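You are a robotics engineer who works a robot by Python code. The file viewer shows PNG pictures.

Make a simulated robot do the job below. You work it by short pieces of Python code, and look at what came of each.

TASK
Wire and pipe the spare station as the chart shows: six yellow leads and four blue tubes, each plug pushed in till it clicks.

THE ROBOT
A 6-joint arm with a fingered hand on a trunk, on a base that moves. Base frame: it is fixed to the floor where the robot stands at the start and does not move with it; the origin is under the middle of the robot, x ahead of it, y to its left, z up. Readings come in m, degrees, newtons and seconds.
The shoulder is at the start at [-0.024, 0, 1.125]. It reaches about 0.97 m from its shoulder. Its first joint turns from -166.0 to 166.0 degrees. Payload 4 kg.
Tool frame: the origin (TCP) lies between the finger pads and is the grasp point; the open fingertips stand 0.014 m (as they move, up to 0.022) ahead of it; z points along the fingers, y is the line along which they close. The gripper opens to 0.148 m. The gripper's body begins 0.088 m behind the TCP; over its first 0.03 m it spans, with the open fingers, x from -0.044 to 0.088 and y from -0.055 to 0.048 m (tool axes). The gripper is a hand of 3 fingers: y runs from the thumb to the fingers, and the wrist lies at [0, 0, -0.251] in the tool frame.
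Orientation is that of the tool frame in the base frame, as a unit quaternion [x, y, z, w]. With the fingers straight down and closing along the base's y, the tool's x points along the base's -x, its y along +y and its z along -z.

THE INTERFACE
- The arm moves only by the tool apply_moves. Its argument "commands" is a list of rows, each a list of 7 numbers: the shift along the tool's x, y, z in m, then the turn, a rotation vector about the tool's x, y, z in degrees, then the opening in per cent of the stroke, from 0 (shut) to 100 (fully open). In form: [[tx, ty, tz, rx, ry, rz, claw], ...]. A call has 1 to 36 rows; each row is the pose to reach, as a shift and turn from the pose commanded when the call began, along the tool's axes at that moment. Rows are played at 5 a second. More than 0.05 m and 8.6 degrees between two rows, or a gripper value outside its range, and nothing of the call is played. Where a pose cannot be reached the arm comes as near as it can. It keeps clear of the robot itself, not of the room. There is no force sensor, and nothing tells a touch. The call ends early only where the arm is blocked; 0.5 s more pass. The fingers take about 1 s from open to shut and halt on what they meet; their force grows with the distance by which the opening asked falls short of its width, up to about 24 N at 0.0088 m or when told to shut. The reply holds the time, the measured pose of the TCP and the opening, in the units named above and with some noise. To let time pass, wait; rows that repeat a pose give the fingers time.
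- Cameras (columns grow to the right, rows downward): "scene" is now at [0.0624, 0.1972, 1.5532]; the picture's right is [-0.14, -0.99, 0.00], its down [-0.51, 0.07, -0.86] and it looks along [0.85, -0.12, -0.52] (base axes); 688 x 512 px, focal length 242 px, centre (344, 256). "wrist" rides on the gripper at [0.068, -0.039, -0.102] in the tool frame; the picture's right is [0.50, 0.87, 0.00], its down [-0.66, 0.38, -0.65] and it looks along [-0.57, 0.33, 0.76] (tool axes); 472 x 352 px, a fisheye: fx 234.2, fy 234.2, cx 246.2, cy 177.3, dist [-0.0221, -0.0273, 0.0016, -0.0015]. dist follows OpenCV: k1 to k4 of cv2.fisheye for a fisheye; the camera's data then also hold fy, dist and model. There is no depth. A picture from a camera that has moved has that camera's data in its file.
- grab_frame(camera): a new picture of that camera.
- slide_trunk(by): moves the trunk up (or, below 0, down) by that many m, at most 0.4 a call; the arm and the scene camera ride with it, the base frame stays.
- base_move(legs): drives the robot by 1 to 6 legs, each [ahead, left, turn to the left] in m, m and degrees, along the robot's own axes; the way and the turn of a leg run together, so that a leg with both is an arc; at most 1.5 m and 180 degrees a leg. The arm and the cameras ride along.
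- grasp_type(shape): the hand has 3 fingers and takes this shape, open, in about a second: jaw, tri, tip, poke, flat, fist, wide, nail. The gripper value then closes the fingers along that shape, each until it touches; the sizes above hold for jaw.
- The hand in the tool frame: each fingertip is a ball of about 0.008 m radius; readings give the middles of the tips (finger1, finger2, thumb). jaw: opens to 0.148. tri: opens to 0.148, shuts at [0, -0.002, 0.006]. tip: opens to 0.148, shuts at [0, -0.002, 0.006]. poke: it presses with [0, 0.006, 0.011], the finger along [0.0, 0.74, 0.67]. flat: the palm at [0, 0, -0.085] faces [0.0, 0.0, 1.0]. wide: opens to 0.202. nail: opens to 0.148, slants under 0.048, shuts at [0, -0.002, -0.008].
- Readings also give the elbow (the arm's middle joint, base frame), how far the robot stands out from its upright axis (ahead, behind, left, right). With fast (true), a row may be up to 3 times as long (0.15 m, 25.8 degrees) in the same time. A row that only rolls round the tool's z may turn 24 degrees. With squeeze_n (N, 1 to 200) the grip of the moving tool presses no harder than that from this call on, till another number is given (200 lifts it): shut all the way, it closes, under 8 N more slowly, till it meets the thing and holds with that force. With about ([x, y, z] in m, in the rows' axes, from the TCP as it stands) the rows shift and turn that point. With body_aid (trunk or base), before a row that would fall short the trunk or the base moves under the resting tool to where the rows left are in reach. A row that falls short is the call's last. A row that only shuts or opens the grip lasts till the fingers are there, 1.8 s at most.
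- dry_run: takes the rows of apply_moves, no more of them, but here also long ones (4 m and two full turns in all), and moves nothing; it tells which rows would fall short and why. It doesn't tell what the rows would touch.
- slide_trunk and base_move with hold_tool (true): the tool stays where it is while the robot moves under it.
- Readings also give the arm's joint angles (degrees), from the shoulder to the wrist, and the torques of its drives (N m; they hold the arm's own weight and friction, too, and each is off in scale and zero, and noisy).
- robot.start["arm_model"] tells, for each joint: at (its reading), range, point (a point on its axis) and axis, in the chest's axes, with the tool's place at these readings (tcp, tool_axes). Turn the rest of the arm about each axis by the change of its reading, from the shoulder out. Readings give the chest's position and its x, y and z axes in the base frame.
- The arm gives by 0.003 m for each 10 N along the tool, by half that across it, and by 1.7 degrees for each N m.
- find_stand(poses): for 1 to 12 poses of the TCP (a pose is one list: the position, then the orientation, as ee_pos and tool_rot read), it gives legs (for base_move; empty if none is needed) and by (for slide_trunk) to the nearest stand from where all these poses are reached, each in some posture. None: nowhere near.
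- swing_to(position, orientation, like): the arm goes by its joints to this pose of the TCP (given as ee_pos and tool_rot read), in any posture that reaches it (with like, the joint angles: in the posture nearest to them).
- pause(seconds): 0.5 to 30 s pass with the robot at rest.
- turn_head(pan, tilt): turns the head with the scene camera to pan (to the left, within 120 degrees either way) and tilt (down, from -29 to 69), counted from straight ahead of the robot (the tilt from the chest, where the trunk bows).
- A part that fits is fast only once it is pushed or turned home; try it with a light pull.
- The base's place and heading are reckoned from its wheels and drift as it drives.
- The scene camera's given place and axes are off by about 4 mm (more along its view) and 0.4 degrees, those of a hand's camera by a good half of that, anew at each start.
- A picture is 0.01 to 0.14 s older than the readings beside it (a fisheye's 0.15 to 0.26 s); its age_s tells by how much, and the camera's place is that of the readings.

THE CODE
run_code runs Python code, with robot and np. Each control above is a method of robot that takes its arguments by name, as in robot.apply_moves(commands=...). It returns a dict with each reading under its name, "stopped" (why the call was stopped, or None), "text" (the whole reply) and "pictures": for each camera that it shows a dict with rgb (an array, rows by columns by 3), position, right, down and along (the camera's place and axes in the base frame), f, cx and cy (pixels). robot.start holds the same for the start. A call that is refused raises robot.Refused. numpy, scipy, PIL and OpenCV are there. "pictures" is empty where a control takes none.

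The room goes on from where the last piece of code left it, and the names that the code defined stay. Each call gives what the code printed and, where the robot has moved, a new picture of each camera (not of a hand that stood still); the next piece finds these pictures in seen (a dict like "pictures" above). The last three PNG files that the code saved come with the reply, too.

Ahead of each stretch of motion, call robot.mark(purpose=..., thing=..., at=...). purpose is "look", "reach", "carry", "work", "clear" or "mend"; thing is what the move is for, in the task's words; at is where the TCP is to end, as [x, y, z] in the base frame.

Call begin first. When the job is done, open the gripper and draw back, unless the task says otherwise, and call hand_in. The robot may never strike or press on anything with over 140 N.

Request:
begin()

```text
The code runs in /workdir/runs/start0.
time_s: 0.0
ee_pos: [0.3453, 0.0147, 1.1154]
tool_rot: [0.0, 1.0, 0.0, -0.001]
finger_gap: 0.148
shape: jaw
fingertips: [[0.0709, 0.0411, 0.0055], [-0.071, 0.0411, 0.0058], [-0.0001, -0.0823, 0.0054]]
joint angles: [-2.6, -5.9, 0.0, 117.2, -0.4, 61.1, -87.3]
joint torques: [-0.1, -10.16, -0.16, -9.73, 0.05, 0.05, 0.0]
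elbow: [0.0273, 0.0005, 1.4997]
trunk travel left (down, up): [-0.275, 0.042]
robot x, y, heading: [0.0016, 0.0016, 0.3]
stands out: [0.428, 0.278, 0.347, 0.26]
chest position: [-0.0551, 0.0011, 1.1285]
chest axes: [[0.9912, 0.0, -0.1322], [0.0, 1.0, 0.0], [0.1322, 0.0, 0.9912]]
head pan, tilt: [-8.1, 31.2]
at 0 s; pictures: scene, wrist
```

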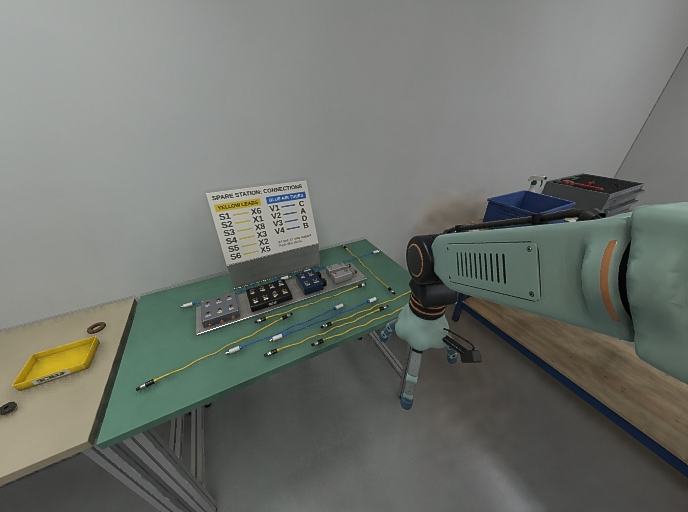

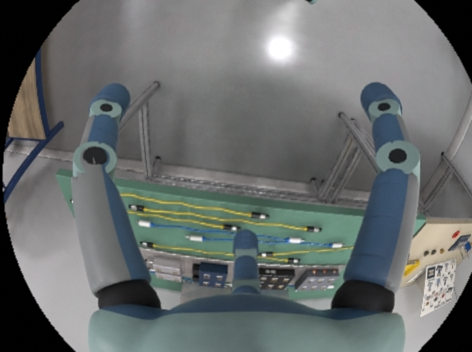

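```python
import numpy as np, cv2, json
from PIL import Image
s=robot.start
for k,v in s.items():
    if k not in('pictures',): print(k, v)
for c,p in s['pictures'].items():
    print(c,{k:v for k,v in p.items() if k!='rgb'})
im=s['pictures']['scene']['rgb']
def crop(im,x0,y0,x1,y1,k,name):
    c=im[y0:y1,x0:x1]
    Image.fromarray(cv2.resize(c,None,fx=k,fy=k,interpolation=cv2.INTER_CUBIC)).save(name)
crop(im,190,170,340,290,7,'a.png')
crop(im,120,230,430,410,4,'b.png')
```

```text
stopped None
text time_s: 0.0
ee_pos: [0.3453, 0.0147, 1.1154]
tool_rot: [0.0, 1.0, 0.0, -0.001]
finger_gap: 0.148
shape: jaw
fingertips: [[0.0709, 0.0411, 0.0055], [-0.071, 0.0411, 0.0058], [-0.0001, -0.0823, 0.0054]]
joint angles: [-2.6, -5.9, 0.0, 117.2, -0.4, 61.1, -87.3]
joint torques: [-0.1, -10.16, -0.16, -9.73, 0.05, 0.05, 0.0]
elbow: [0.0273, 0.0005, 1.4997]
trunk travel left (down, up): [-0.275, 0.042]
robot x, y, heading: [0.0016, 0.0016, 0.3]
stands out: [0.428, 0.278, 0.347, 0.26]
chest position: [-0.0551, 0.0011, 1.1285]
chest axes: [[0.9912, 0.0, -0.1322], [0.0, 1.0, 0.0], [0.1322, 0.0, 0.9912]]
head pan, tilt: [-8.1, 31.2]
time_s 0.0
ee_pos [0.3453, 0.0147, 1.1154]
tool_rot [0.0, 1.0, 0.0, -0.001]
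finger_gap 0.148
shape jaw
fingertips [[0.0709, 0.0411, 0.0055], [-0.071, 0.0411, 0.0058], [-0.0001, -0.0823, 0.0054]]
joint angles [-2.6, -5.9, 0.0, 117.2, -0.4, 61.1, -87.3]
joint torques [-0.1, -10.16, -0.16, -9.73, 0.05, 0.05, 0.0]
elbow [0.0273, 0.0005, 1.4997]
trunk travel left (down, up) [-0.275, 0.042]
robot x, y, heading [0.0016, 0.0016, 0.3]
stands out [0.428, 0.278, 0.347, 0.26]
chest position [-0.0551, 0.0011, 1.1285]
chest axes [[0.9912, 0.0, -0.1322], [0.0, 1.0, 0.0], [0.1322, 0.0, 0.9912]]
head pan, tilt [-8.1, 31.2]
arm_model {'at': [-2.55, -5.92, 0.0, 117.19, -0.39, 61.12, -87.29], 'range': [[-164.0, 164.0], [-84.0, 118.0], [0.0, 0.0], [2.0, 147.0], [-164.0, 164.0], [-115.0, 115.0], [-172.0, 172.0]], 'point': [[0.03, 0.0, -0.1675], [0.03, 0.0, 0.0], [0.0184, -0.0005, 0.1117], [0.0292, 0.0, 0.3763], [0.146, 0.0052, 0.3716], [0.3647, 0.0149, 0.2864], [0.374, 0.0149, 0.217]], 'axis': [[0.0, 0.0, -1.0], [-0.0445, 0.999, 0.0], [0.0, 0.0, 0.0], [-0.0445, 0.999, 0.0], [0.9309, 0.0415, -0.3628], [-0.047, 0.9989, -0.0063], [0.1325, 0.0, -0.9912]], 'slides': [False, False, False, False, False, False, False], 'tcp': [0.3979, 0.0149, 0.0379], 'tool_axes': [[-0.9912, -0.0001, -0.1325], [-0.0001, 1.0, 0.0], [0.1325, 0.0, -0.9912]]}
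scene {'position': array([0.0624, 0.1972, 1.5532]), 'right': array([-0.1404, -0.9901,  0.    ]), 'down': array([-0.5122,  0.0726, -0.8558]), 'along': array([ 0.8473, -0.1202, -0.5173]), 'f': 241.7, 'cx': 344.0, 'cy': 256.0, 'age_s': 0.042}
wrist {'position': array([ 0.2778, -0.0242,  1.2153]), 'right': array([-4.994e-01,  8.664e-01, -4.000e-04]), 'down': array([0.6554, 0.3781, 0.6538]), 'along': array([ 0.5667,  0.3263, -0.7566]), 'f': 234.2, 'cx': 246.2, 'cy': 177.3, 'fy': 234.2, 'dist': array([-0.0221, -0.0273,  0.0016, -0.0015]), 'model': 'fisheye', 'age_s': 0.157}
at 0 s; pictures: a.png, b.png
```

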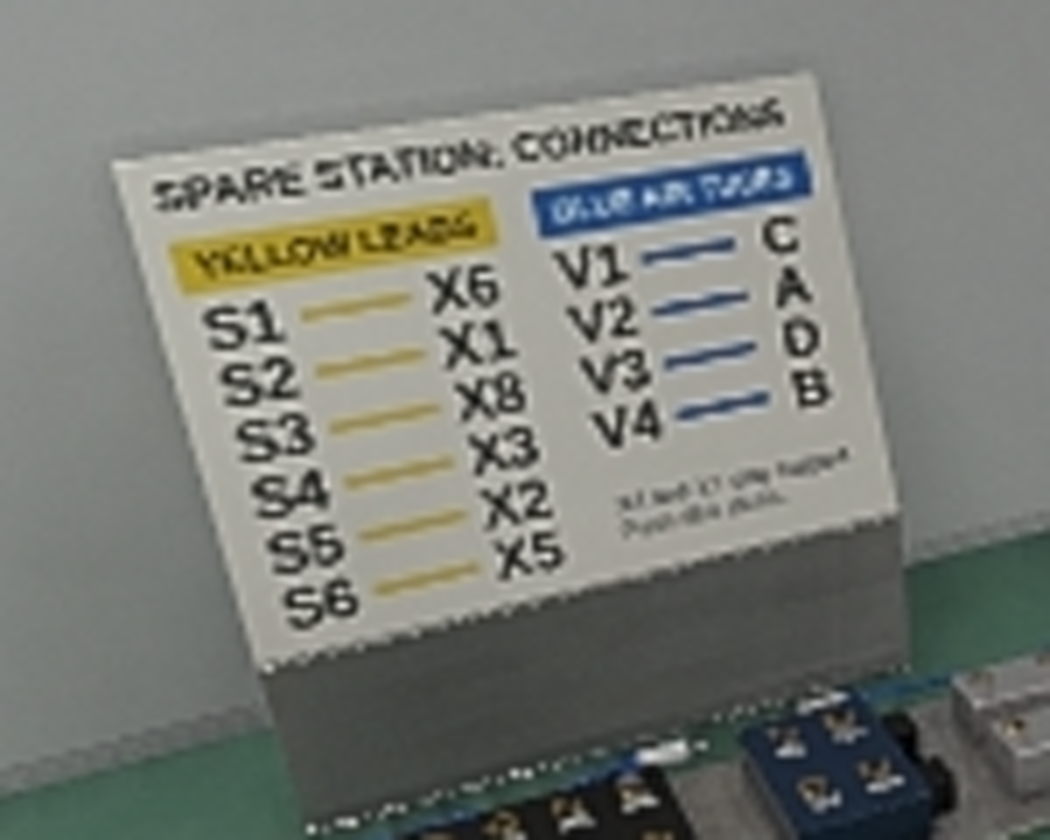

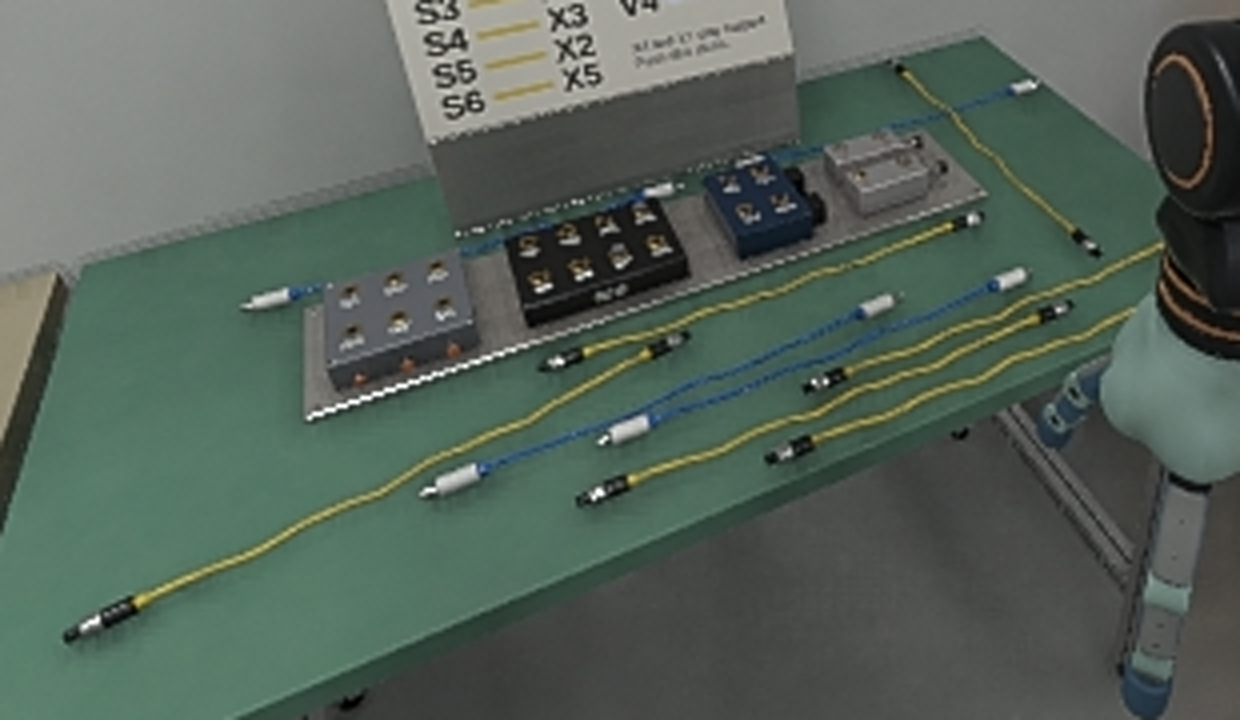

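```python
from scipy.spatial.transform import Rotation as Rot
def ray(p,u,v):
    if p.get('model')=='fisheye':
        x=(u-p['cx'])/p['f']; y=(v-p['cy'])/p['fy']
        td=np.hypot(x,y); k=p['dist']; t=td
        for _ in range(20):
            t-= (t*(1+k[0]*t**2+k[1]*t**4+k[2]*t**6+k[3]*t**8)-td)/(1+3*k[0]*t**2+5*k[1]*t**4+7*k[2]*t**6+9*k[3]*t**8)
        d=np.array([np.sin(t)*x/max(td,1e-9),np.sin(t)*y/max(td,1e-9),np.cos(t)])
    else:
        d=np.array([(u-p['cx'])/p['f'],(v-p['cy'])/p['f'],1.]); d/=np.linalg.norm(d)
    return d[0]*np.array(p['right'])+d[1]*np.array(p['down'])+d[2]*np.array(p['along'])
def proj(p,X):
    X=np.asarray(X,float); d=X-np.array(p['position'])
    x=d@np.array(p['right']); y=d@np.array(p['down']); z=d@np.array(p['along'])
    if p.get('model')=='fisheye':
        r=np.hypot(x,y); t=np.arctan2(r,z); k=p['dist']
        td=t*(1+k[0]*t**2+k[1]*t**4+k[2]*t**6+k[3]*t**8)
        return np.stack([p['cx']+p['f']*td*x/np.maximum(r,1e-12),p['cy']+p['fy']*td*y/np.maximum(r,1e-12)],-1)
    return np.stack([p['cx']+p['f']*x/z,p['cy']+p['f']*y/z],-1)
def onz(p,u,v,z):
    d=ray(p,u,v); o=np.array(p['position']); return o+d*(z-o[2])/d[2]
def tri(obs):
    A=np.zeros((3,3)); b=np.zeros(3)
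    for p,u,v in obs:
        d=ray(p,u,v); M=np.eye(3)-np.outer(d,d); A+=M; b+=M@np.array(p['position'])
    X=np.linalg.solve(A,b)
    return X,[np.round(proj(p,X)-[u,v],1) for p,u,v in obs]
def avg(cam,n=8):
    fs=[robot.grab_frame(camera=cam) for _ in range(n)]
    ps=[f['pictures'][cam] for f in fs]
    p=dict(ps[-1]); p['rgb']=np.clip(np.mean([q['rgb'].astype(np.float32) for q in ps],0)+.5,0,255).astype(np.uint8)
    for k in('position','right','down','along'): p[k]=np.mean([q[k] for q in ps],0)
    return p
import time
t=time.time()
S0=avg('scene',6); W0=avg('wrist',6)
print(time.time()-t)
print(robot.grab_frame(camera='wrist').keys())
crop(W0['rgb'],40,160,440,320,3,'a.png')
crop(S0['rgb'],120,230,430,410,4,'b.png')
```

```text
7.62976598739624
dict_keys(['stopped', 'text', 'taken', 'pictures'])
at 0 s; pictures: a.png, b.png
```

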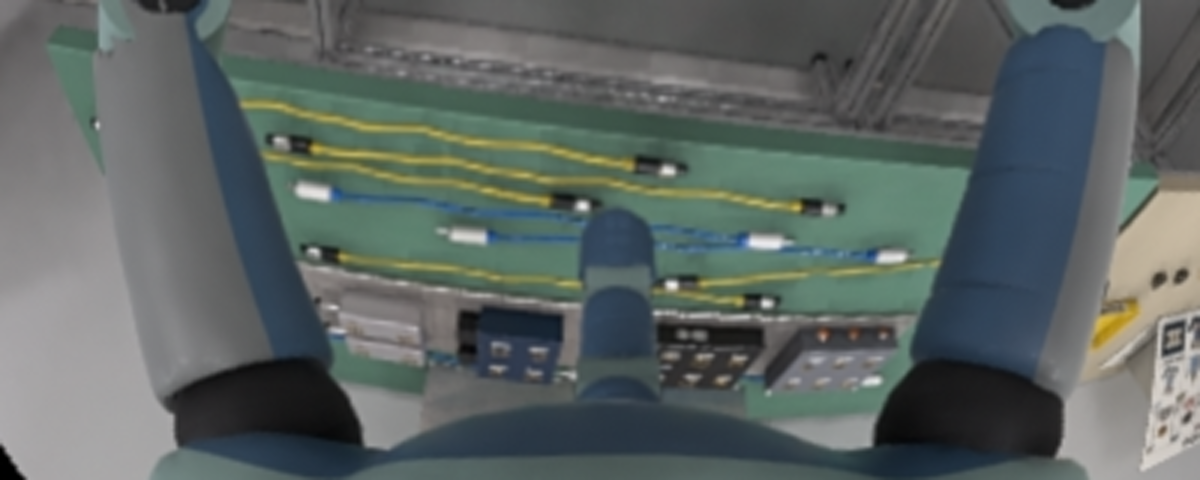

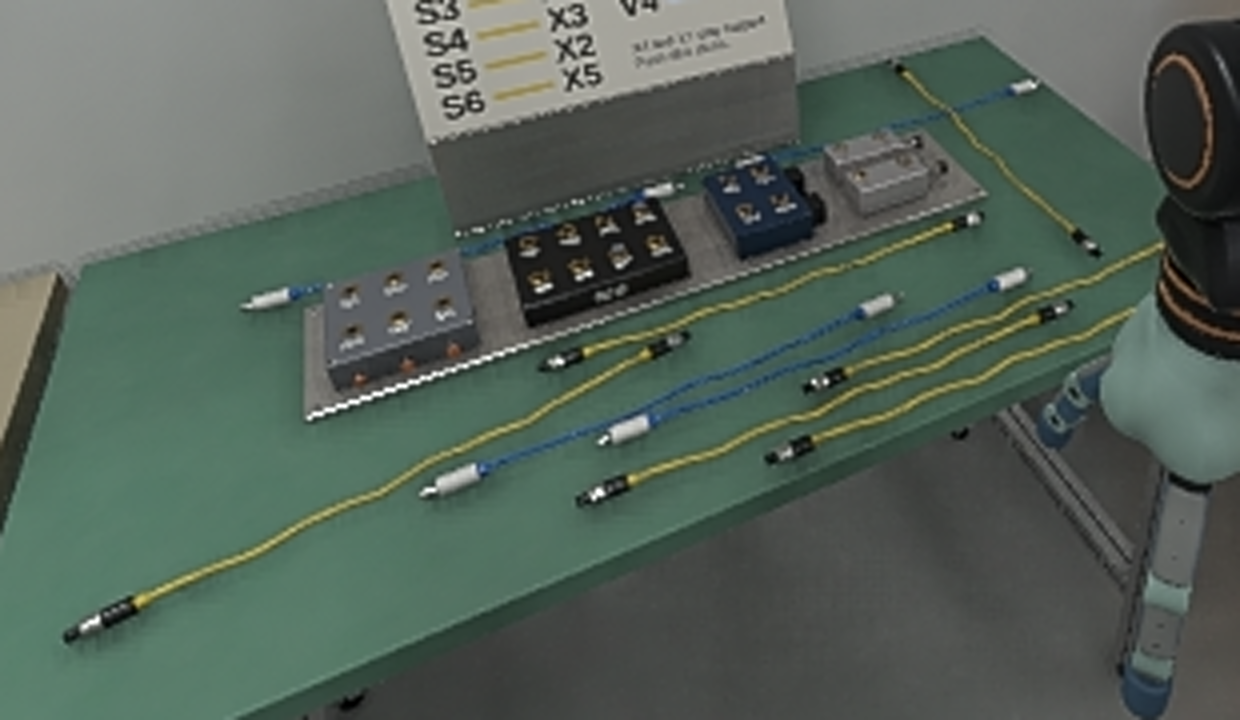

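```python
def sc(x,y): return (120+(x+.5)/4-.5,230+(y+.5)/4-.5)
def wc(x,y): return (40+(x+.5)/3-.5,160+(y+.5)/3-.5)
prs=[((790,452),(660,167)),((602,492),(820,208)),((824,381),(575,203)),((630,430),(765,241)),((457,479),(890,256)),((876,305),(468,235)),((1010,279),(313,191)),((1052,313),(290,144)),((748,211),(537,352)),((784,202),(501,348)),((352,334),(883,358))]
for a,b in prs:
    X,r=tri([(S0,*sc(*a)),(W0,*wc(*b))]); print(np.round(X,3),r)
```

```text
[0.625 0.211 0.868] [array([-0.1,  0.5]), array([-0.4,  0.6])]
[0.61  0.367 0.865] [array([-0.1,  0.5]), array([-0.3,  0.5])]
[0.702 0.176 0.866] [array([-0.1,  0.6]), array([-0.5,  0.7])]
[0.666 0.349 0.87 ] [array([-0.1,  0.6]), array([-0.4,  0.6])]
[0.635 0.486 0.87 ] [array([-0.1,  0.7]), array([-0.4,  0.6])]
[0.797 0.116 0.866] [array([-0.2,  0.5]), array([-0.6,  0.5])]
[ 0.817 -0.029  0.866] [array([-0.3,  0.4]), array([-0.7,  0.4])]
[ 0.763 -0.06   0.866] [array([-0.2,  0.2]), array([-0.4,  0.2])]
[0.922 0.243 0.903] [array([-0.4,  0.9]), array([-1. ,  0.9])]
[0.926 0.203 0.908] [array([-0.5,  0.9]), array([-1.1,  0.9])]
[0.764 0.6   0.915] [array([-0.7,  2.5]), array([-1.4,  2.2])]
at 0 s; pictures: none, as the robot has not moved
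```

```python
def topmap(p,z,x0,x1,y0,y1,res,name,grid=0.1,marks=None):
    xs=np.arange(x1,x0,-res); ys=np.arange(y1,y0,-res)
    X,Y=np.meshgrid(xs,ys,indexing='ij')
    P=np.stack([X,Y,np.full_like(X,z)],-1)
    uv=proj(p,P).astype(np.float32)
    im=cv2.remap(p['rgb'],uv[...,0],uv[...,1],cv2.INTER_CUBIC)
    im=np.ascontiguousarray(im)
    if grid:
        ov=im.copy()
        for gx in np.arange(np.ceil(x0/grid)*grid,x1,grid):
            r=int(round((x1-gx)/res)); cv2.line(ov,(0,r),(im.shape[1],r),(255,255,255),1)
        for gy in np.arange(np.ceil(y0/grid)*grid,y1,grid):
            c=int(round((y1-gy)/res)); cv2.line(ov,(c,0),(c,im.shape[0]),(255,255,255),1)
        im=cv2.addWeighted(ov,.25,im,.75,0)
        for gx in np.arange(np.ceil(x0/grid)*grid,x1,grid):
            r=int(round((x1-gx)/res)); cv2.putText(im,'%.2f'%gx,(2,r-2),0,.4,(255,60,60),1)
        for gy in np.arange(np.ceil(y0/grid)*grid,y1,grid):
            c=int(round((y1-gy)/res)); cv2.putText(im,'%.2f'%gy,(c+2,12),0,.4,(255,60,60),1)
    if marks is not None:
        for m in marks:
            cv2.drawMarker(im,(int(round((y1-m[1])/res)),int(round((x1-m[0])/res))),(255,0,255),cv2.MARKER_CROSS,8,1)
    if name: Image.fromarray(im).save(name)
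    return im
topmap(S0,0.865,0.3,1.4,-0.5,1.0,0.001,'a.png');
```

```text
at 0 s; pictures: a.png
```

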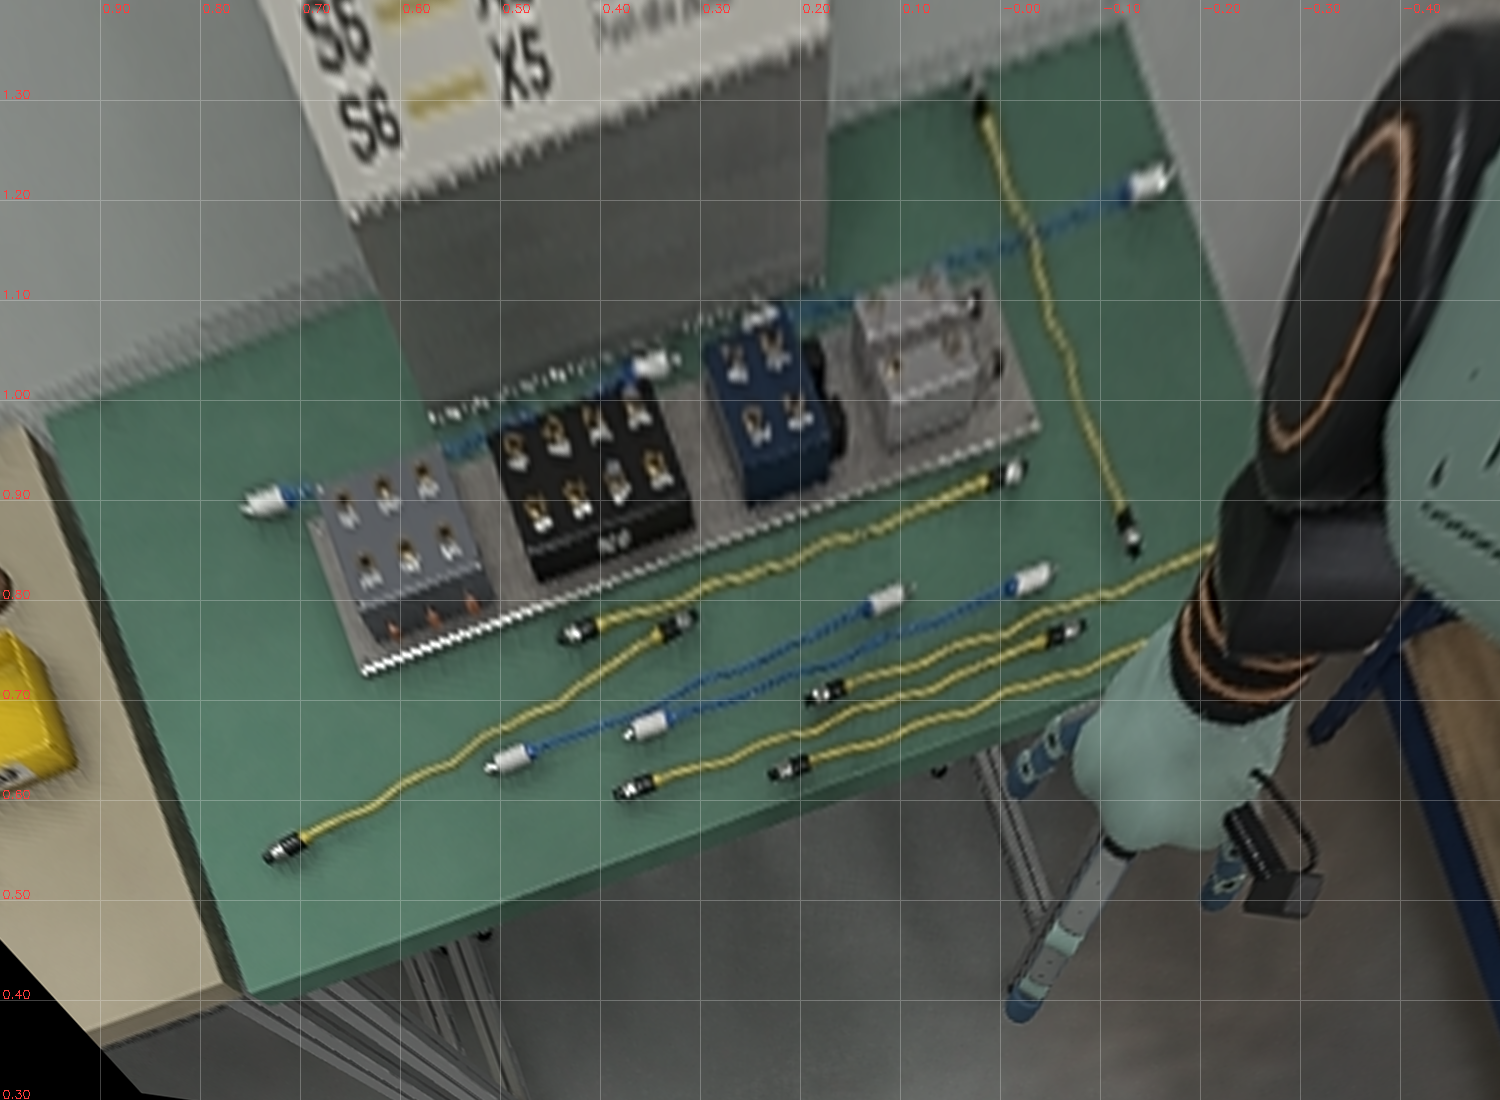

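```python
robot.mark(purpose="look",thing="the spare station and the floor in front of it",at=[0.345,0.015,1.115])
r=robot.turn_head(pan=-15,tilt=50)
print(r['text'])
```

```text
time_s: 1.2
ee_pos: [0.3453, 0.0147, 1.1154]
tool_rot: [0.0, 1.0, 0.0, -0.001]
finger_gap: 0.148
shape: jaw
fingertips: [[0.0709, 0.0411, 0.0055], [-0.071, 0.0411, 0.0058], [-0.0001, -0.0823, 0.0054]]
joint angles: [-2.6, -5.9, 0.0, 117.2, -0.4, 61.1, -87.3]
joint torques: [-0.29, -10.0, -0.03, -9.7, -0.01, -0.02, 0.03]
elbow: [0.0273, 0.0005, 1.4997]
trunk travel left (down, up): [-0.275, 0.042]
robot x, y, heading: [0.0016, 0.0016, 0.3]
stands out: [0.428, 0.278, 0.351, 0.26]
chest position: [-0.055, 0.0011, 1.1285]
chest axes: [[0.9912, 0.0, -0.1322], [0.0, 1.0, 0.0], [0.1322, 0.0, 0.9912]]
head pan, tilt: [-15.0, 50.0]
at 1 s; pictures: scene, wrist
```

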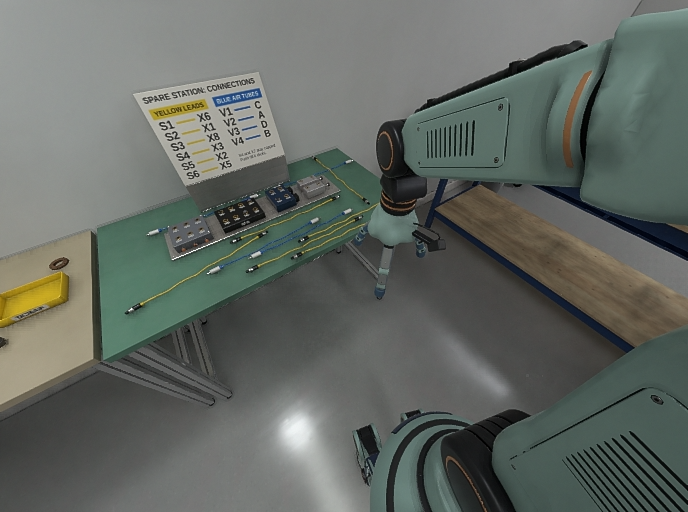

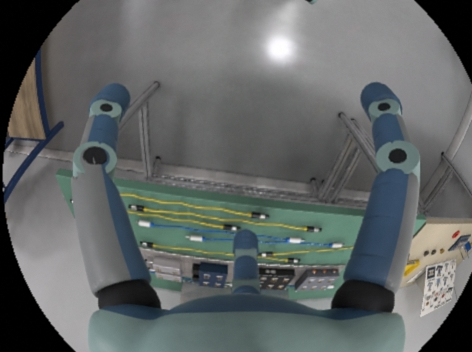

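```python
S1=avg('scene',4)
print({k:v for k,v in S1.items() if k!='rgb'})
crop(S1['rgb'],320,380,560,512,5,'a.png')
crop(S1['rgb'],340,100,480,320,5,'c.png')
topmap(S1,0.0,-0.3,1.4,-0.7,1.0,0.002,'b.png');
for z in (0,0.2,0.4,0.6,0.8,0.95): print(z,np.round(onz(S1,365,424,z),3),np.round(onz(S1,410,411,z),3),np.round(onz(S1,440,413,z),3))
```

```text
{'position': array([0.0474, 0.1899, 1.5251]), 'right': array([-0.2586, -0.966 ,  0.    ]), 'down': array([-0.74  ,  0.1981, -0.6427]), 'along': array([ 0.6209, -0.1662, -0.7661]), 'f': 241.7, 'cx': 344.0, 'cy': 256.0, 'age_s': 0.033}
0 [0.153 0.049 0.   ] [ 0.145 -0.202  0.   ] [ 0.096 -0.353  0.   ]
0.2 [0.139 0.067 0.2  ] [ 0.133 -0.151  0.2  ] [ 0.089 -0.282  0.2  ]
0.4 [0.125 0.086 0.4  ] [ 0.12  -0.099  0.4  ] [ 0.083 -0.21   0.4  ]
0.6 [0.112 0.104 0.6  ] [ 0.107 -0.048  0.6  ] [ 0.077 -0.139  0.6  ]
0.8 [0.098 0.123 0.8  ] [0.094 0.003 0.8  ] [ 0.07  -0.068  0.8  ]
0.95 [0.087 0.137 0.95 ] [0.084 0.042 0.95 ] [ 0.066 -0.015  0.95 ]
at 1 s; pictures: a.png, c.png, b.png
```

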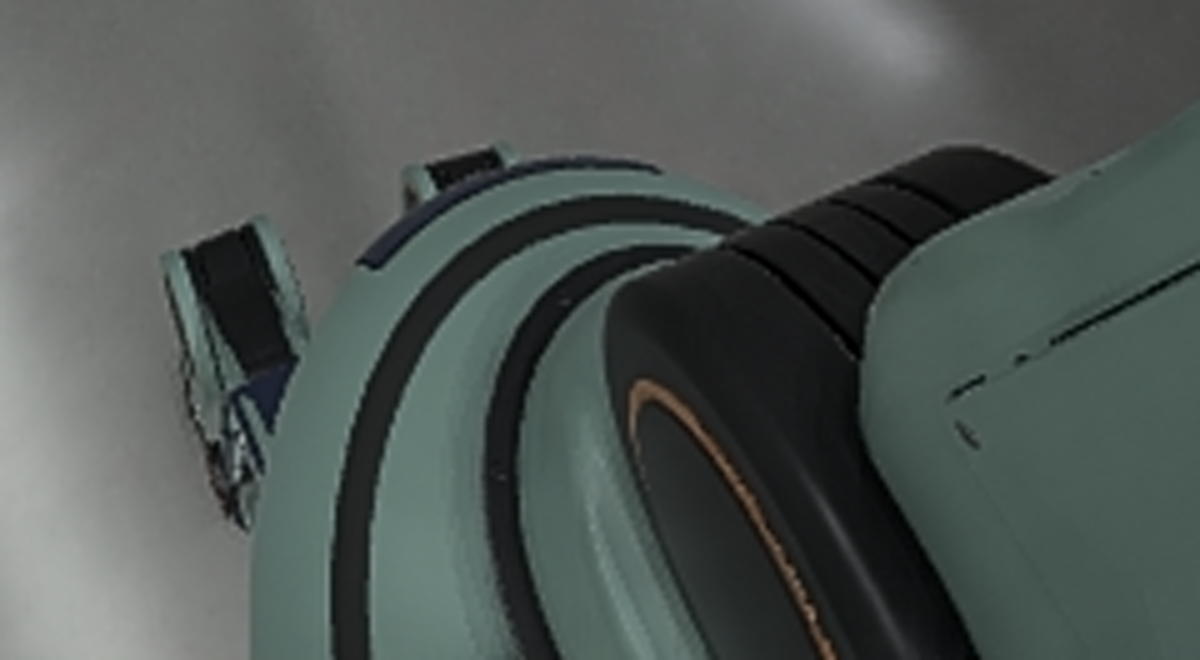

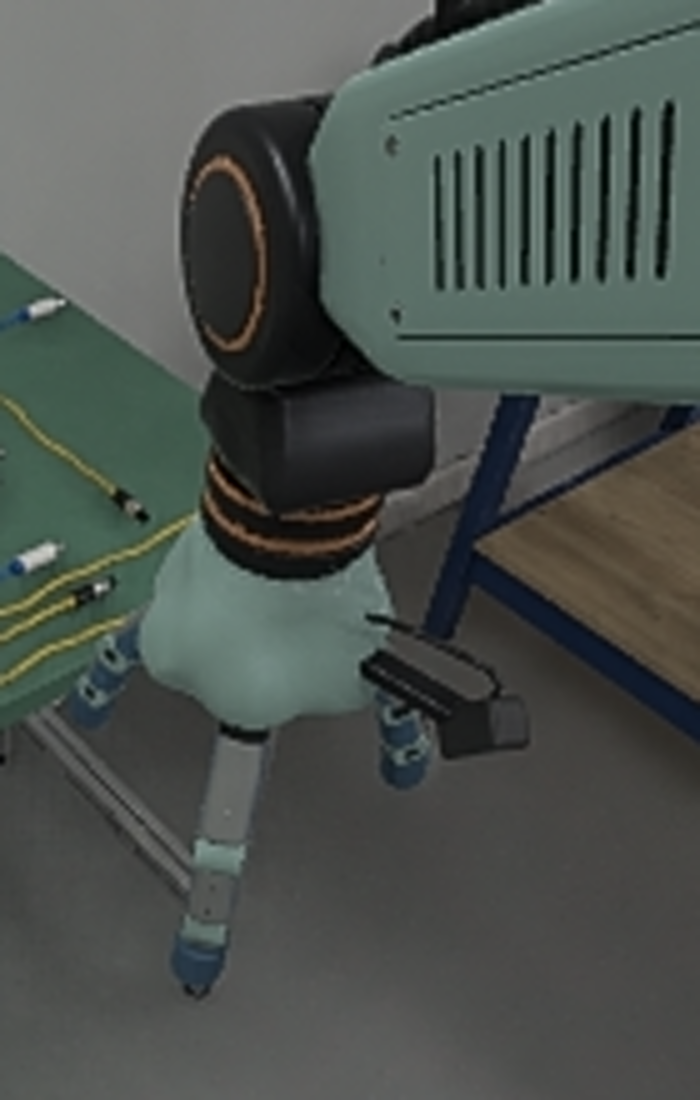

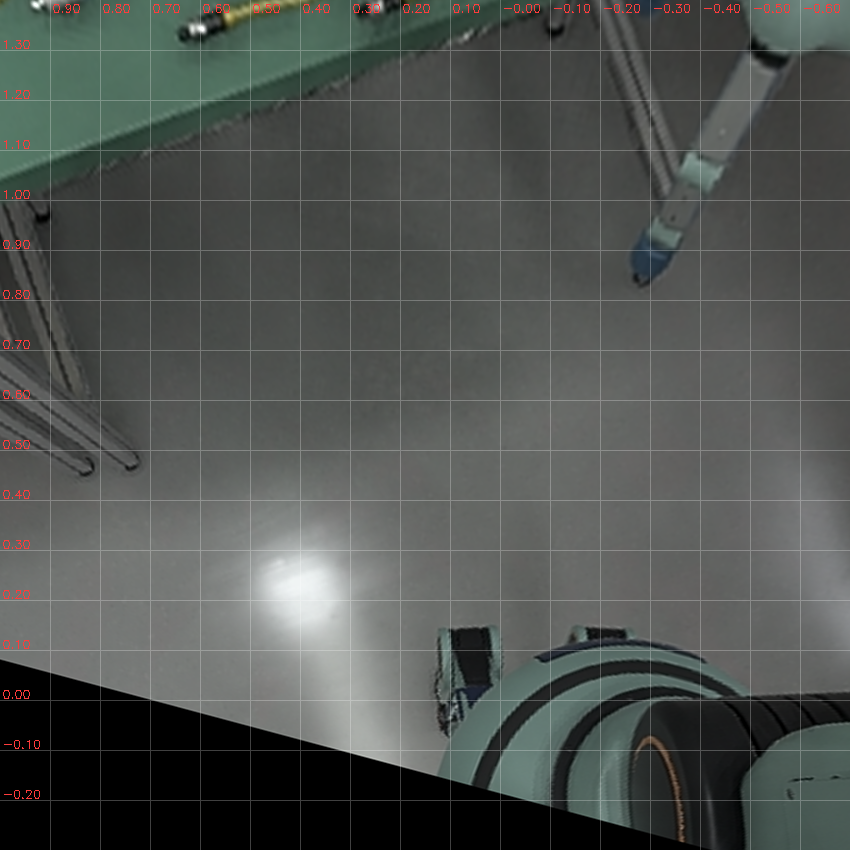

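```python
am=robot.start['arm_model']
JI=[0,1,3,4,5,6]
AT=np.array(am['at'])[JI]; RNG=np.array(am['range'])[JI]; PT=np.array(am['point'])[JI]; AX=np.array(am['axis'])[JI]
AX=AX/np.linalg.norm(AX,axis=1)[:,None]
T0=np.eye(4); T0[:3,:3]=Rot.from_matrix(np.array(am['tool_axes']).T).as_matrix(); T0[:3,3]=am['tcp']
def fk_c(q,all_=False):
    T=np.eye(4); J=[]
    for i in range(6):
        J.append((T[:3,:3]@PT[i]+T[:3,3],T[:3,:3]@AX[i]))
        R=Rot.from_rotvec(AX[i]*np.radians(q[i]-AT[i])).as_matrix()
        M=np.eye(4); M[:3,:3]=R; M[:3,3]=PT[i]-R@PT[i]; T=T@M
    return (T@T0,J) if all_ else T@T0
def chestT(r):
    C=np.eye(4); C[:3,:3]=Rot.from_matrix(np.array(r['chest axes']).T).as_matrix(); C[:3,3]=r['chest position']; return C
def ik(C,p,R,q0,it=60):
    Tt=np.eye(4); Tt[:3,:3]=R; Tt[:3,3]=p; Tt=np.linalg.inv(C)@Tt
    q=np.array(q0,float)
    for _ in range(it):
        T,J=fk_c(q,True)
        e=np.r_[Tt[:3,3]-T[:3,3],0.3*Rot.from_matrix(Tt[:3,:3]@T[:3,:3].T).as_rotvec()]
        if np.linalg.norm(e)<1e-5: break
        Jm=np.array([np.r_[np.cross(a,T[:3,3]-o),0.3*a] for o,a in J]).T
        dq=np.linalg.solve(Jm.T@Jm+1e-4*np.eye(6),Jm.T@e)
        m=np.abs(dq).max()
        if m>0.3: dq*=0.3/m
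        q=np.clip(q+np.degrees(dq),RNG[:,0],RNG[:,1])
    return q,np.linalg.norm(e)
HD=np.radians(20.1)
EU=np.array([np.cos(HD),np.sin(HD),0]); EV=np.array([-np.sin(HD),np.cos(HD),0]); EZ=np.array([0,0,1.])
def W(u,v,z): return u*EU+v*EV+z*EZ
def UV(p): p=np.asarray(p); return np.stack([p@EU,p@EV,p[...,2]],-1)
def pickR(a,th):
    a=np.array(a,float); a/=np.linalg.norm(a); th=np.radians(th)
    z=a*np.sin(th)-EZ*np.cos(th); s=a*np.cos(th)+EZ*np.sin(th); y=-s
    return np.array([np.cross(y,z),y,z]).T
C0=chestT(robot.start)
def standC(u,v,dz=0):
    B=np.eye(4); B[:3,:3]=Rot.from_rotvec([0,0,HD]).as_matrix(); B[:3,3]=W(u,v,dz); return B@C0
pl={'Y1L':(.761,.484,1),'Y1R':(.838,.036,-1),'Y2L':(.864,.132,1),'Y2R':(.868,-.321,-1),'B1L':(.769,.242,1),'B2R':(.761,-.311,-1),'Y3L':(.724,-.077,1),'Y3R':(.725,-.55,-1),'Y4L':(.70,.134,1),'Y5L':(.664,-.018,1),'Y5R':(.667,-.477,-1),'B3L':(1.097,.383,1),'B4R':(1.091,-.555,-1)}
for ub,vb in((.30,0),(.36,0),(.40,0)):
    C=standC(ub,vb); print('stand',ub,vb)
    for k,(u,v,sg) in pl.items():
        q,e=ik(C,W(u,v,.875),pickR(EV*sg,50),[0,30,100,-sg*50,70,0]); print('  ',k,np.round(q),round(e,3))
    for k,(u,v) in {'S1':(1.0,.31),'S4':(.94,.31),'X':(.94,.05),'C':(1.0,-.3)}.items():
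        q,e=ik(C,W(u,v,.93),pickR(EU,0),[0,30,100,0,70,0]); print('  ',k,np.round(q),round(e,3))
```

```text
stand 0.3 0
   Y1L [-31.  51.  87.  82.  38.  49.] 0.0
   Y1R [-22.  55.  76. -50.  75. -39.] 0.0
   Y2L [ 6. 52. 80. 59. 64. 45.] 0.0
   Y2R [ 12.  54.  76. -66.  53. -54.] 0.0
   B1L [ -6.  43. 104.  74.  52.  33.] 0.0
   B2R [ 14.  44. 103. -80.  47. -35.] 0.0
   Y3L [31. 47. 98. 48. 71. 25.] 0.0
   Y3R [ 38.  52.  85. -86.  33. -52.] 0.0
   Y4L [  8.  38. 118.  70.  55.  20.] 0.0
   Y5L [ 28.  40. 115.  54.  63.  16.] 0.0
   Y5R [  36.   44.  106. -102.   36.  -30.] 0.0
   B3L [-13.  88.   2.  44.  72.  95.] 0.119
   B4R [  24.   88.    2.  -38.   65. -102.] 0.175
   S1 [-24.  78.   2.  -3.  91. 172.] 0.177
   S4 [-25.  71.  16.  -3.  86. 172.] 0.174
   X [ -4.  50.  57.  -1.  65. 172.] 0.065
   C [ 23.  74.  10.   3.  86. 157.] 0.058
stand 0.36 0
   Y1L [-34.  46. 100.  95.  36.  37.] 0.0
   Y1R [-24.  49.  91. -51.  70. -31.] 0.0
   Y2L [ 7. 46. 96. 63. 60. 35.] 0.0
   Y2R [ 14.  48.  92. -74.  49. -44.] 0.0
   B1L [ -6.  39. 116.  81.  50.  23.] 0.0
   B2R [ 15.  40. 115. -89.  46. -24.] 0.0
   Y3L [ 34.  43. 109.  48.  67.  17.] 0.0
   Y3R [  42.   48.   96. -101.   31.  -38.] 0.0
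   Y4L [  9.  35. 129.  75.  53.  10.] 0.0
   Y5L [ 32.  37. 125.  54.  60.   9.] 0.0
   Y5R [  40.   41.  116. -116.   36.  -18.] 0.0
   B3L [-14.  88.   2.  46.  72.  95.] 0.062
   B4R [  26.   88.    2.  -40.   62. -105.] 0.115
   S1 [-25.  71.  16.  -3.  86. 172.] 0.174
   S4 [-28.  54.  51.  -4.  68. 172.] 0.192
   X [ -5.  40.  77.  -1.  55. 172.] 0.069
   C [ 25.  75.   8.   3.  90. 155.] 0.01
stand 0.4 0
   Y1L [-36.  44. 107. 104.  36.  29.] 0.0
   Y1R [-26.  46. 100. -52.  68. -26.] 0.0
   Y2L [  7.  43. 105.  66.  58.  29.] 0.0
   Y2R [ 15.  45. 101. -79.  47. -37.] 0.0
   B1L [ -7.  37. 124.  86.  49.  16.] 0.0
   B2R [ 17.  37. 122. -95.  45. -17.] 0.0
   Y3L [ 37.  41. 115.  47.  65.  13.] 0.0
   Y3R [  45.   46.  103. -111.   31.  -29.] 0.0
   Y4L [ 10.  34. 136.  78.  52.   3.] 0.0
   Y5L [ 35.  36. 131.  53.  57.   3.] 0.0
   Y5R [  44.   39.  122. -125.   37.  -10.] 0.0
   B3L [-15.  88.   2.  47.  73.  94.] 0.027
   B4R [  27.   89.    2.  -41.   61. -106.] 0.08
   S1 [-27.  59.  42.  -4.  73. 172.] 0.186
   S4 [-29.  47.  66.  -4.  61. 172.] 0.204
   X [ -5.  35.  88.  -1.  50. 172.] 0.071
   C [ 26.  57.  44.   4.  72. 153.] 0.0
at 1 s; pictures: none, as the robot has not moved
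```

```python
robot.mark(purpose="reach",thing="the spare station",at=[0.676,0.262,1.115])
r=robot.base_move(legs=[[0.376,0.066,20.0]])
print(r['text'])
```

```text
time_s: 4.0
ee_pos: [0.6841, 0.2646, 1.1139]
tool_rot: [-0.173, 0.985, 0.0, 0.0]
finger_gap: 0.148
shape: jaw
fingertips: [[0.0709, 0.0411, 0.0055], [-0.071, 0.0411, 0.0058], [-0.0001, -0.0823, 0.0054]]
joint angles: [-2.6, -5.9, 0.0, 117.2, -0.4, 61.1, -87.3]
joint torques: [-0.44, -9.57, -0.1, -9.04, 0.02, 0.0, 0.06]
elbow: [0.3851, 0.1388, 1.5013]
trunk travel left (down, up): [-0.275, 0.042]
robot x, y, heading: [0.3649, 0.1372, 20.0]
stands out: [0.429, 0.278, 0.351, 0.26]
chest position: [0.3135, 0.1145, 1.1301]
chest axes: [[0.9318, 0.338, -0.1326], [-0.341, 0.9401, -0.0001], [0.1246, 0.0453, 0.9912]]
head pan, tilt: [-15.0, 50.0]
at 4 s; pictures: scene, wrist
```

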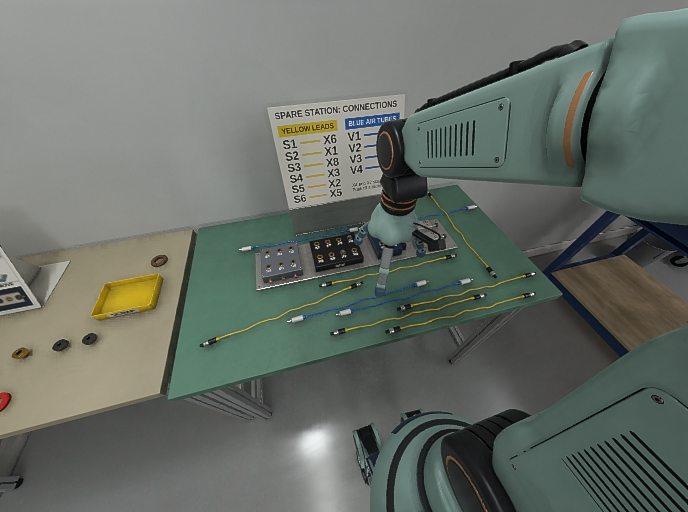

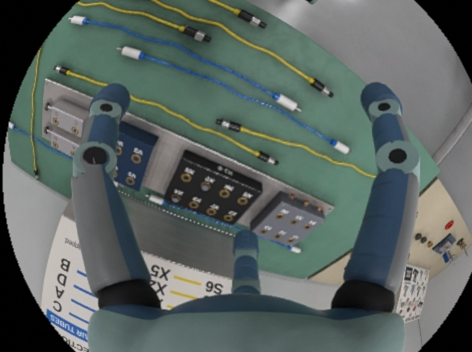

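```python
LAST=r
S2=avg('scene',8); W2=avg('wrist',8)
def virt(p,target,up,fov,size=(1000,750),name=None,k=None):
    # virtual pinhole view from the camera's place toward target
    o=np.array(p['position']); z=np.asarray(target)-o; z/=np.linalg.norm(z)
    x=np.cross(z,up); x/=np.linalg.norm(x); y=np.cross(z,x)
    w,h=size; f=w/2/np.tan(np.radians(fov/2))
    U,V=np.meshgrid(np.arange(w)-w/2,np.arange(h)-h/2)
    D=U[...,None]*x+V[...,None]*y+f*z
    uv=proj(p,o+D/f).astype(np.float32)
    im=cv2.remap(p['rgb'],uv[...,0],uv[...,1],cv2.INTER_CUBIC)
    if name: Image.fromarray(im).save(name)
    return dict(rgb=im,position=o,right=x,down=y,along=z,f=f,cx=w/2,cy=h/2)
V=virt(W2,W(.97,.15,.9),EZ,55,(1400,800),'a.png')
crop(S2['rgb'],190,180,550,360,4,'b.png')
crop(S2['rgb'],262,88,412,218,7,'c.png')
```

```text
at 4 s; pictures: a.png, b.png, c.png
```

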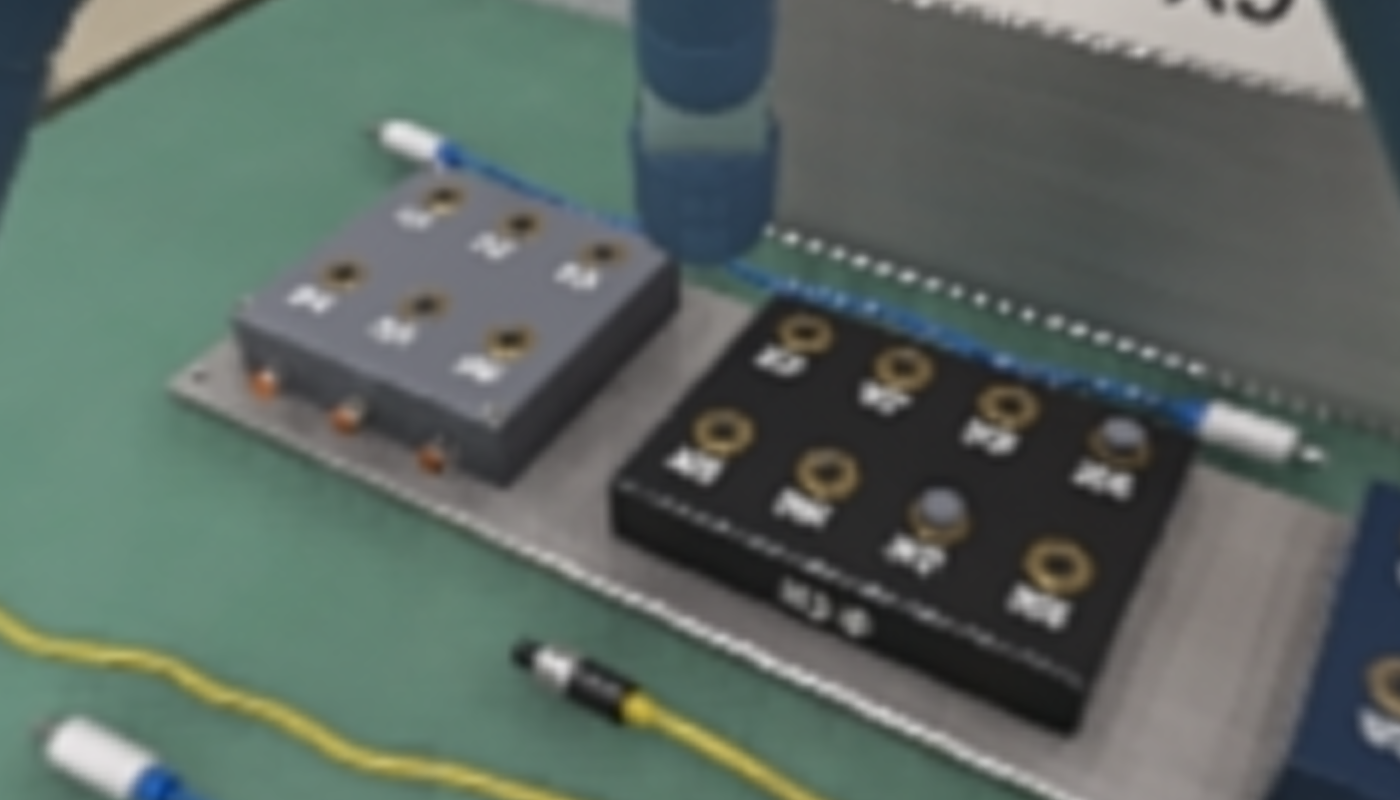

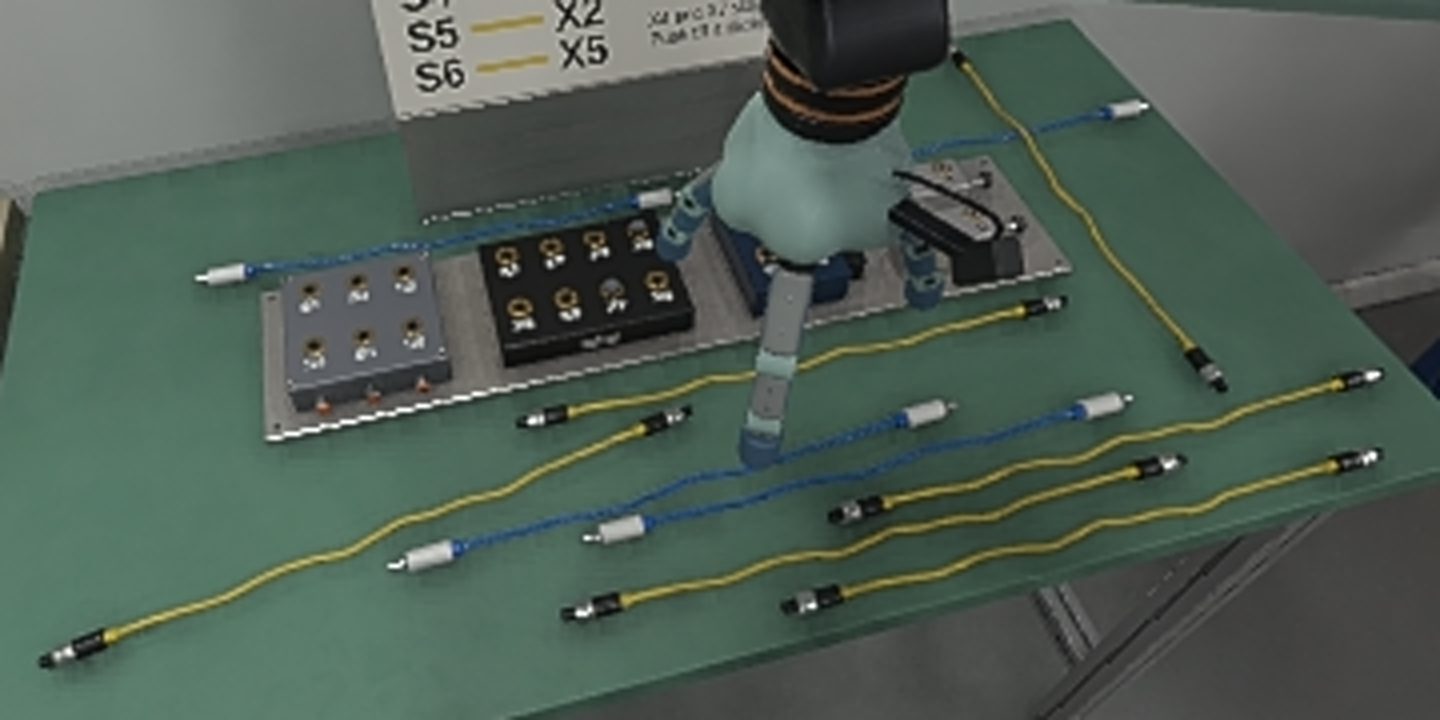

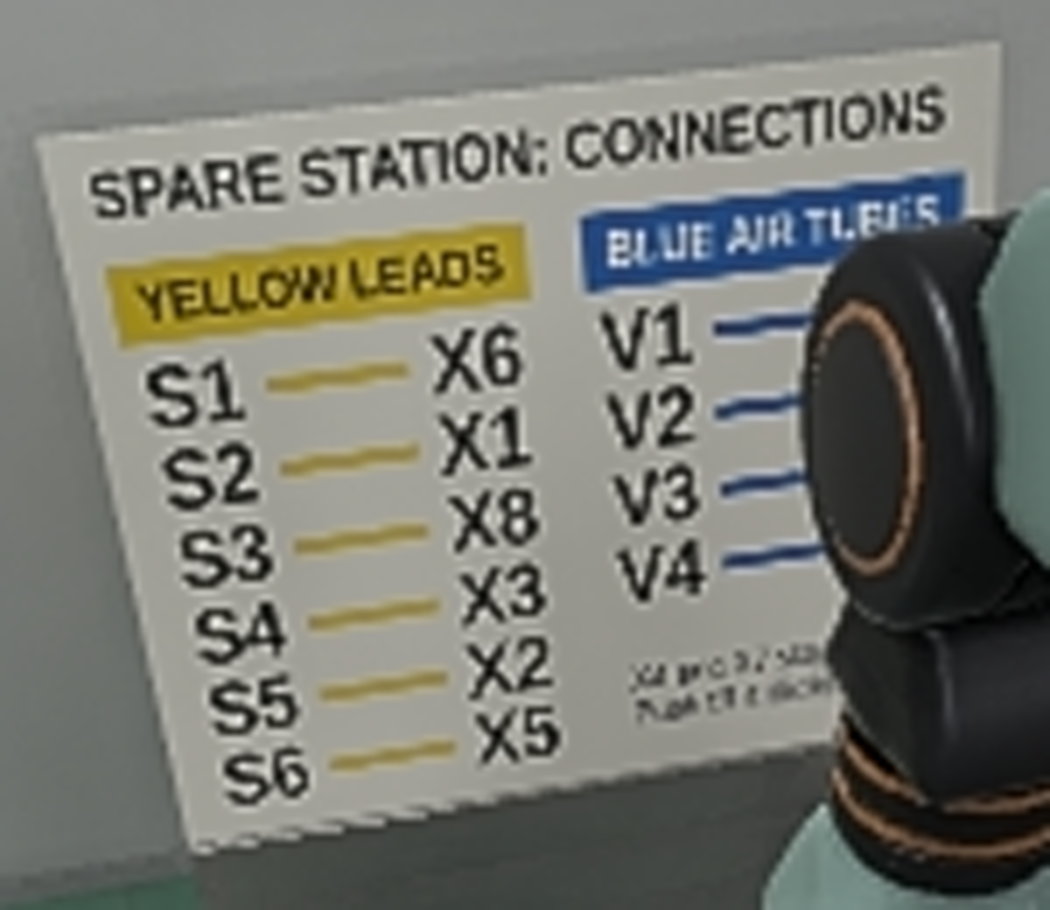

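```python
def sc(x,y): return (190+(x+.5)/4-.5,180+(y+.5)/4-.5)
prs={'S1':((309,290),(442,198)),'S2':((357,282),(520,224)),'S3':((404,273),(603,254)),'S4':((314,348),(342,273)),'S5':((364,338),(424,305)),'S6':((413,327),(510,341)),
'X1':((506,256),(805,333)),'X2':((551,248),(903,368)),'X3':((595,239),(1009,405)),'X5':((518,307),(722,431)),'X6':((566,298),(828,473)),'X8':((657,280),(1059,567)),
'Y2Ltip':((520,423),(514,652)),'Y2Lrear':((567,412),(626,704)),'B3L':((226,273),(411,141)),'B3R':((655,198),(1250,432)),'B1L':((430,556),(102,758))}
for k,(a,b) in prs.items():
    X,rr=tri([(S2,*sc(*a)),(V,*b)]); print(k,np.round(UV(X),4),rr)
def tmap(p,z,u0,u1,v0,v1,res,name=None,grid=0.05,marks=None,interp=cv2.INTER_CUBIC):
    us=u1-np.arange(int(round((u1-u0)/res)))*res; vs=v1-np.arange(int(round((v1-v0)/res)))*res
    U,Vv=np.meshgrid(us,vs,indexing='ij')
    P=U[...,None]*EU+Vv[...,None]*EV+z*EZ
    uv=proj(p,P).astype(np.float32)
    im=np.ascontiguousarray(cv2.remap(p['rgb'],uv[...,0],uv[...,1],interp))
    if grid:
        ov=im.copy()
        gu=np.arange(np.ceil(u0/grid)*grid,u1,grid); gv=np.arange(np.ceil(v0/grid)*grid,v1,grid)
        for g in gu: r_=int(round((u1-g)/res)); cv2.line(ov,(0,r_),(im.shape[1],r_),(255,255,255),1)
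        for g in gv: c=int(round((v1-g)/res)); cv2.line(ov,(c,0),(c,im.shape[0]),(255,255,255),1)
        im=cv2.addWeighted(ov,.2,im,.8,0)
        for g in gu: cv2.putText(im,'%.2f'%g,(2,int(round((u1-g)/res))-2),0,.4,(255,60,60),1)
        for g in gv: cv2.putText(im,'%.2f'%g,(int(round((v1-g)/res))+2,12),0,.4,(255,60,60),1)
    if marks is not None:
        for m in marks: cv2.drawMarker(im,(int(round((v1-m[1])/res)),int(round((u1-m[0])/res))),(255,0,255),cv2.MARKER_CROSS,8,1)
    if name: Image.fromarray(im).save(name)
    return im
tmap(S2,.867,.6,1.28,-.62,.6,.0008,'a.png')
tmap(W2,.867,.62,0.92,-.36,.34,.0005,'b.png')
tmap(W2,.90,.88,1.08,-.38,.36,.0005,'c.png');
```

```text
S1 [1.0203 0.3015 0.9063] [array([0. , 0.3]), array([ 0.8, -2. ])]
S2 [1.0188 0.2613 0.9073] [array([0., 0.]), array([-0.1, -0.5])]
S3 [1.0185 0.2214 0.9072] [array([0. , 0.1]), array([ 0.1, -0.9])]
S4 [0.9575 0.3014 0.907 ] [array([-0. , -0.1]), array([-0.8,  0.9])]
S5 [0.9573 0.2615 0.9071] [array([ 0. , -0.2]), array([-0.9,  1. ])]
S6 [0.9572 0.2217 0.9071] [array([0. , 0.1]), array([ 0.1, -1.1])]
X1 [1.0181 0.1329 0.9039] [array([0. , 0.1]), array([ 0.3, -1.5])]
X2 [1.0155 0.0931 0.9058] [array([0. , 0.1]), array([ 0.1, -1.3])]
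X3 [1.0147 0.0533 0.907 ] [array([0. , 0.2]), array([ 0.5, -1.9])]
X5 [0.9581 0.1343 0.9034] [array([0.1, 0.3]), array([ 0.8, -2.6])]
X6 [0.9557 0.0935 0.9055] [array([0.1, 0.2]), array([ 0.5, -2.3])]
X8 [0.9523 0.0147 0.9083] [array([0.1, 0.3]), array([ 1. , -3.6])]
Y2Ltip [0.861  0.154  0.8792] [array([0.1, 0.2]), array([ 0.3, -2.4])]
Y2Lrear [0.8642 0.1153 0.875 ] [array([0.1, 0.2]), array([ 0.1, -2.2])]
B3L [1.0887 0.3781 0.8752] [array([0. , 0.5]), array([ 1.5, -3.2])]
B3R [ 1.0779 -0.0216  0.8785] [array([-0. ,  0.4]), array([ 2.3, -3.8])]
B1L [0.7715 0.2394 0.873 ] [array([-0. , -0.1]), array([-0.9,  1.3])]
at 4 s; pictures: a.png, b.png, c.png
```

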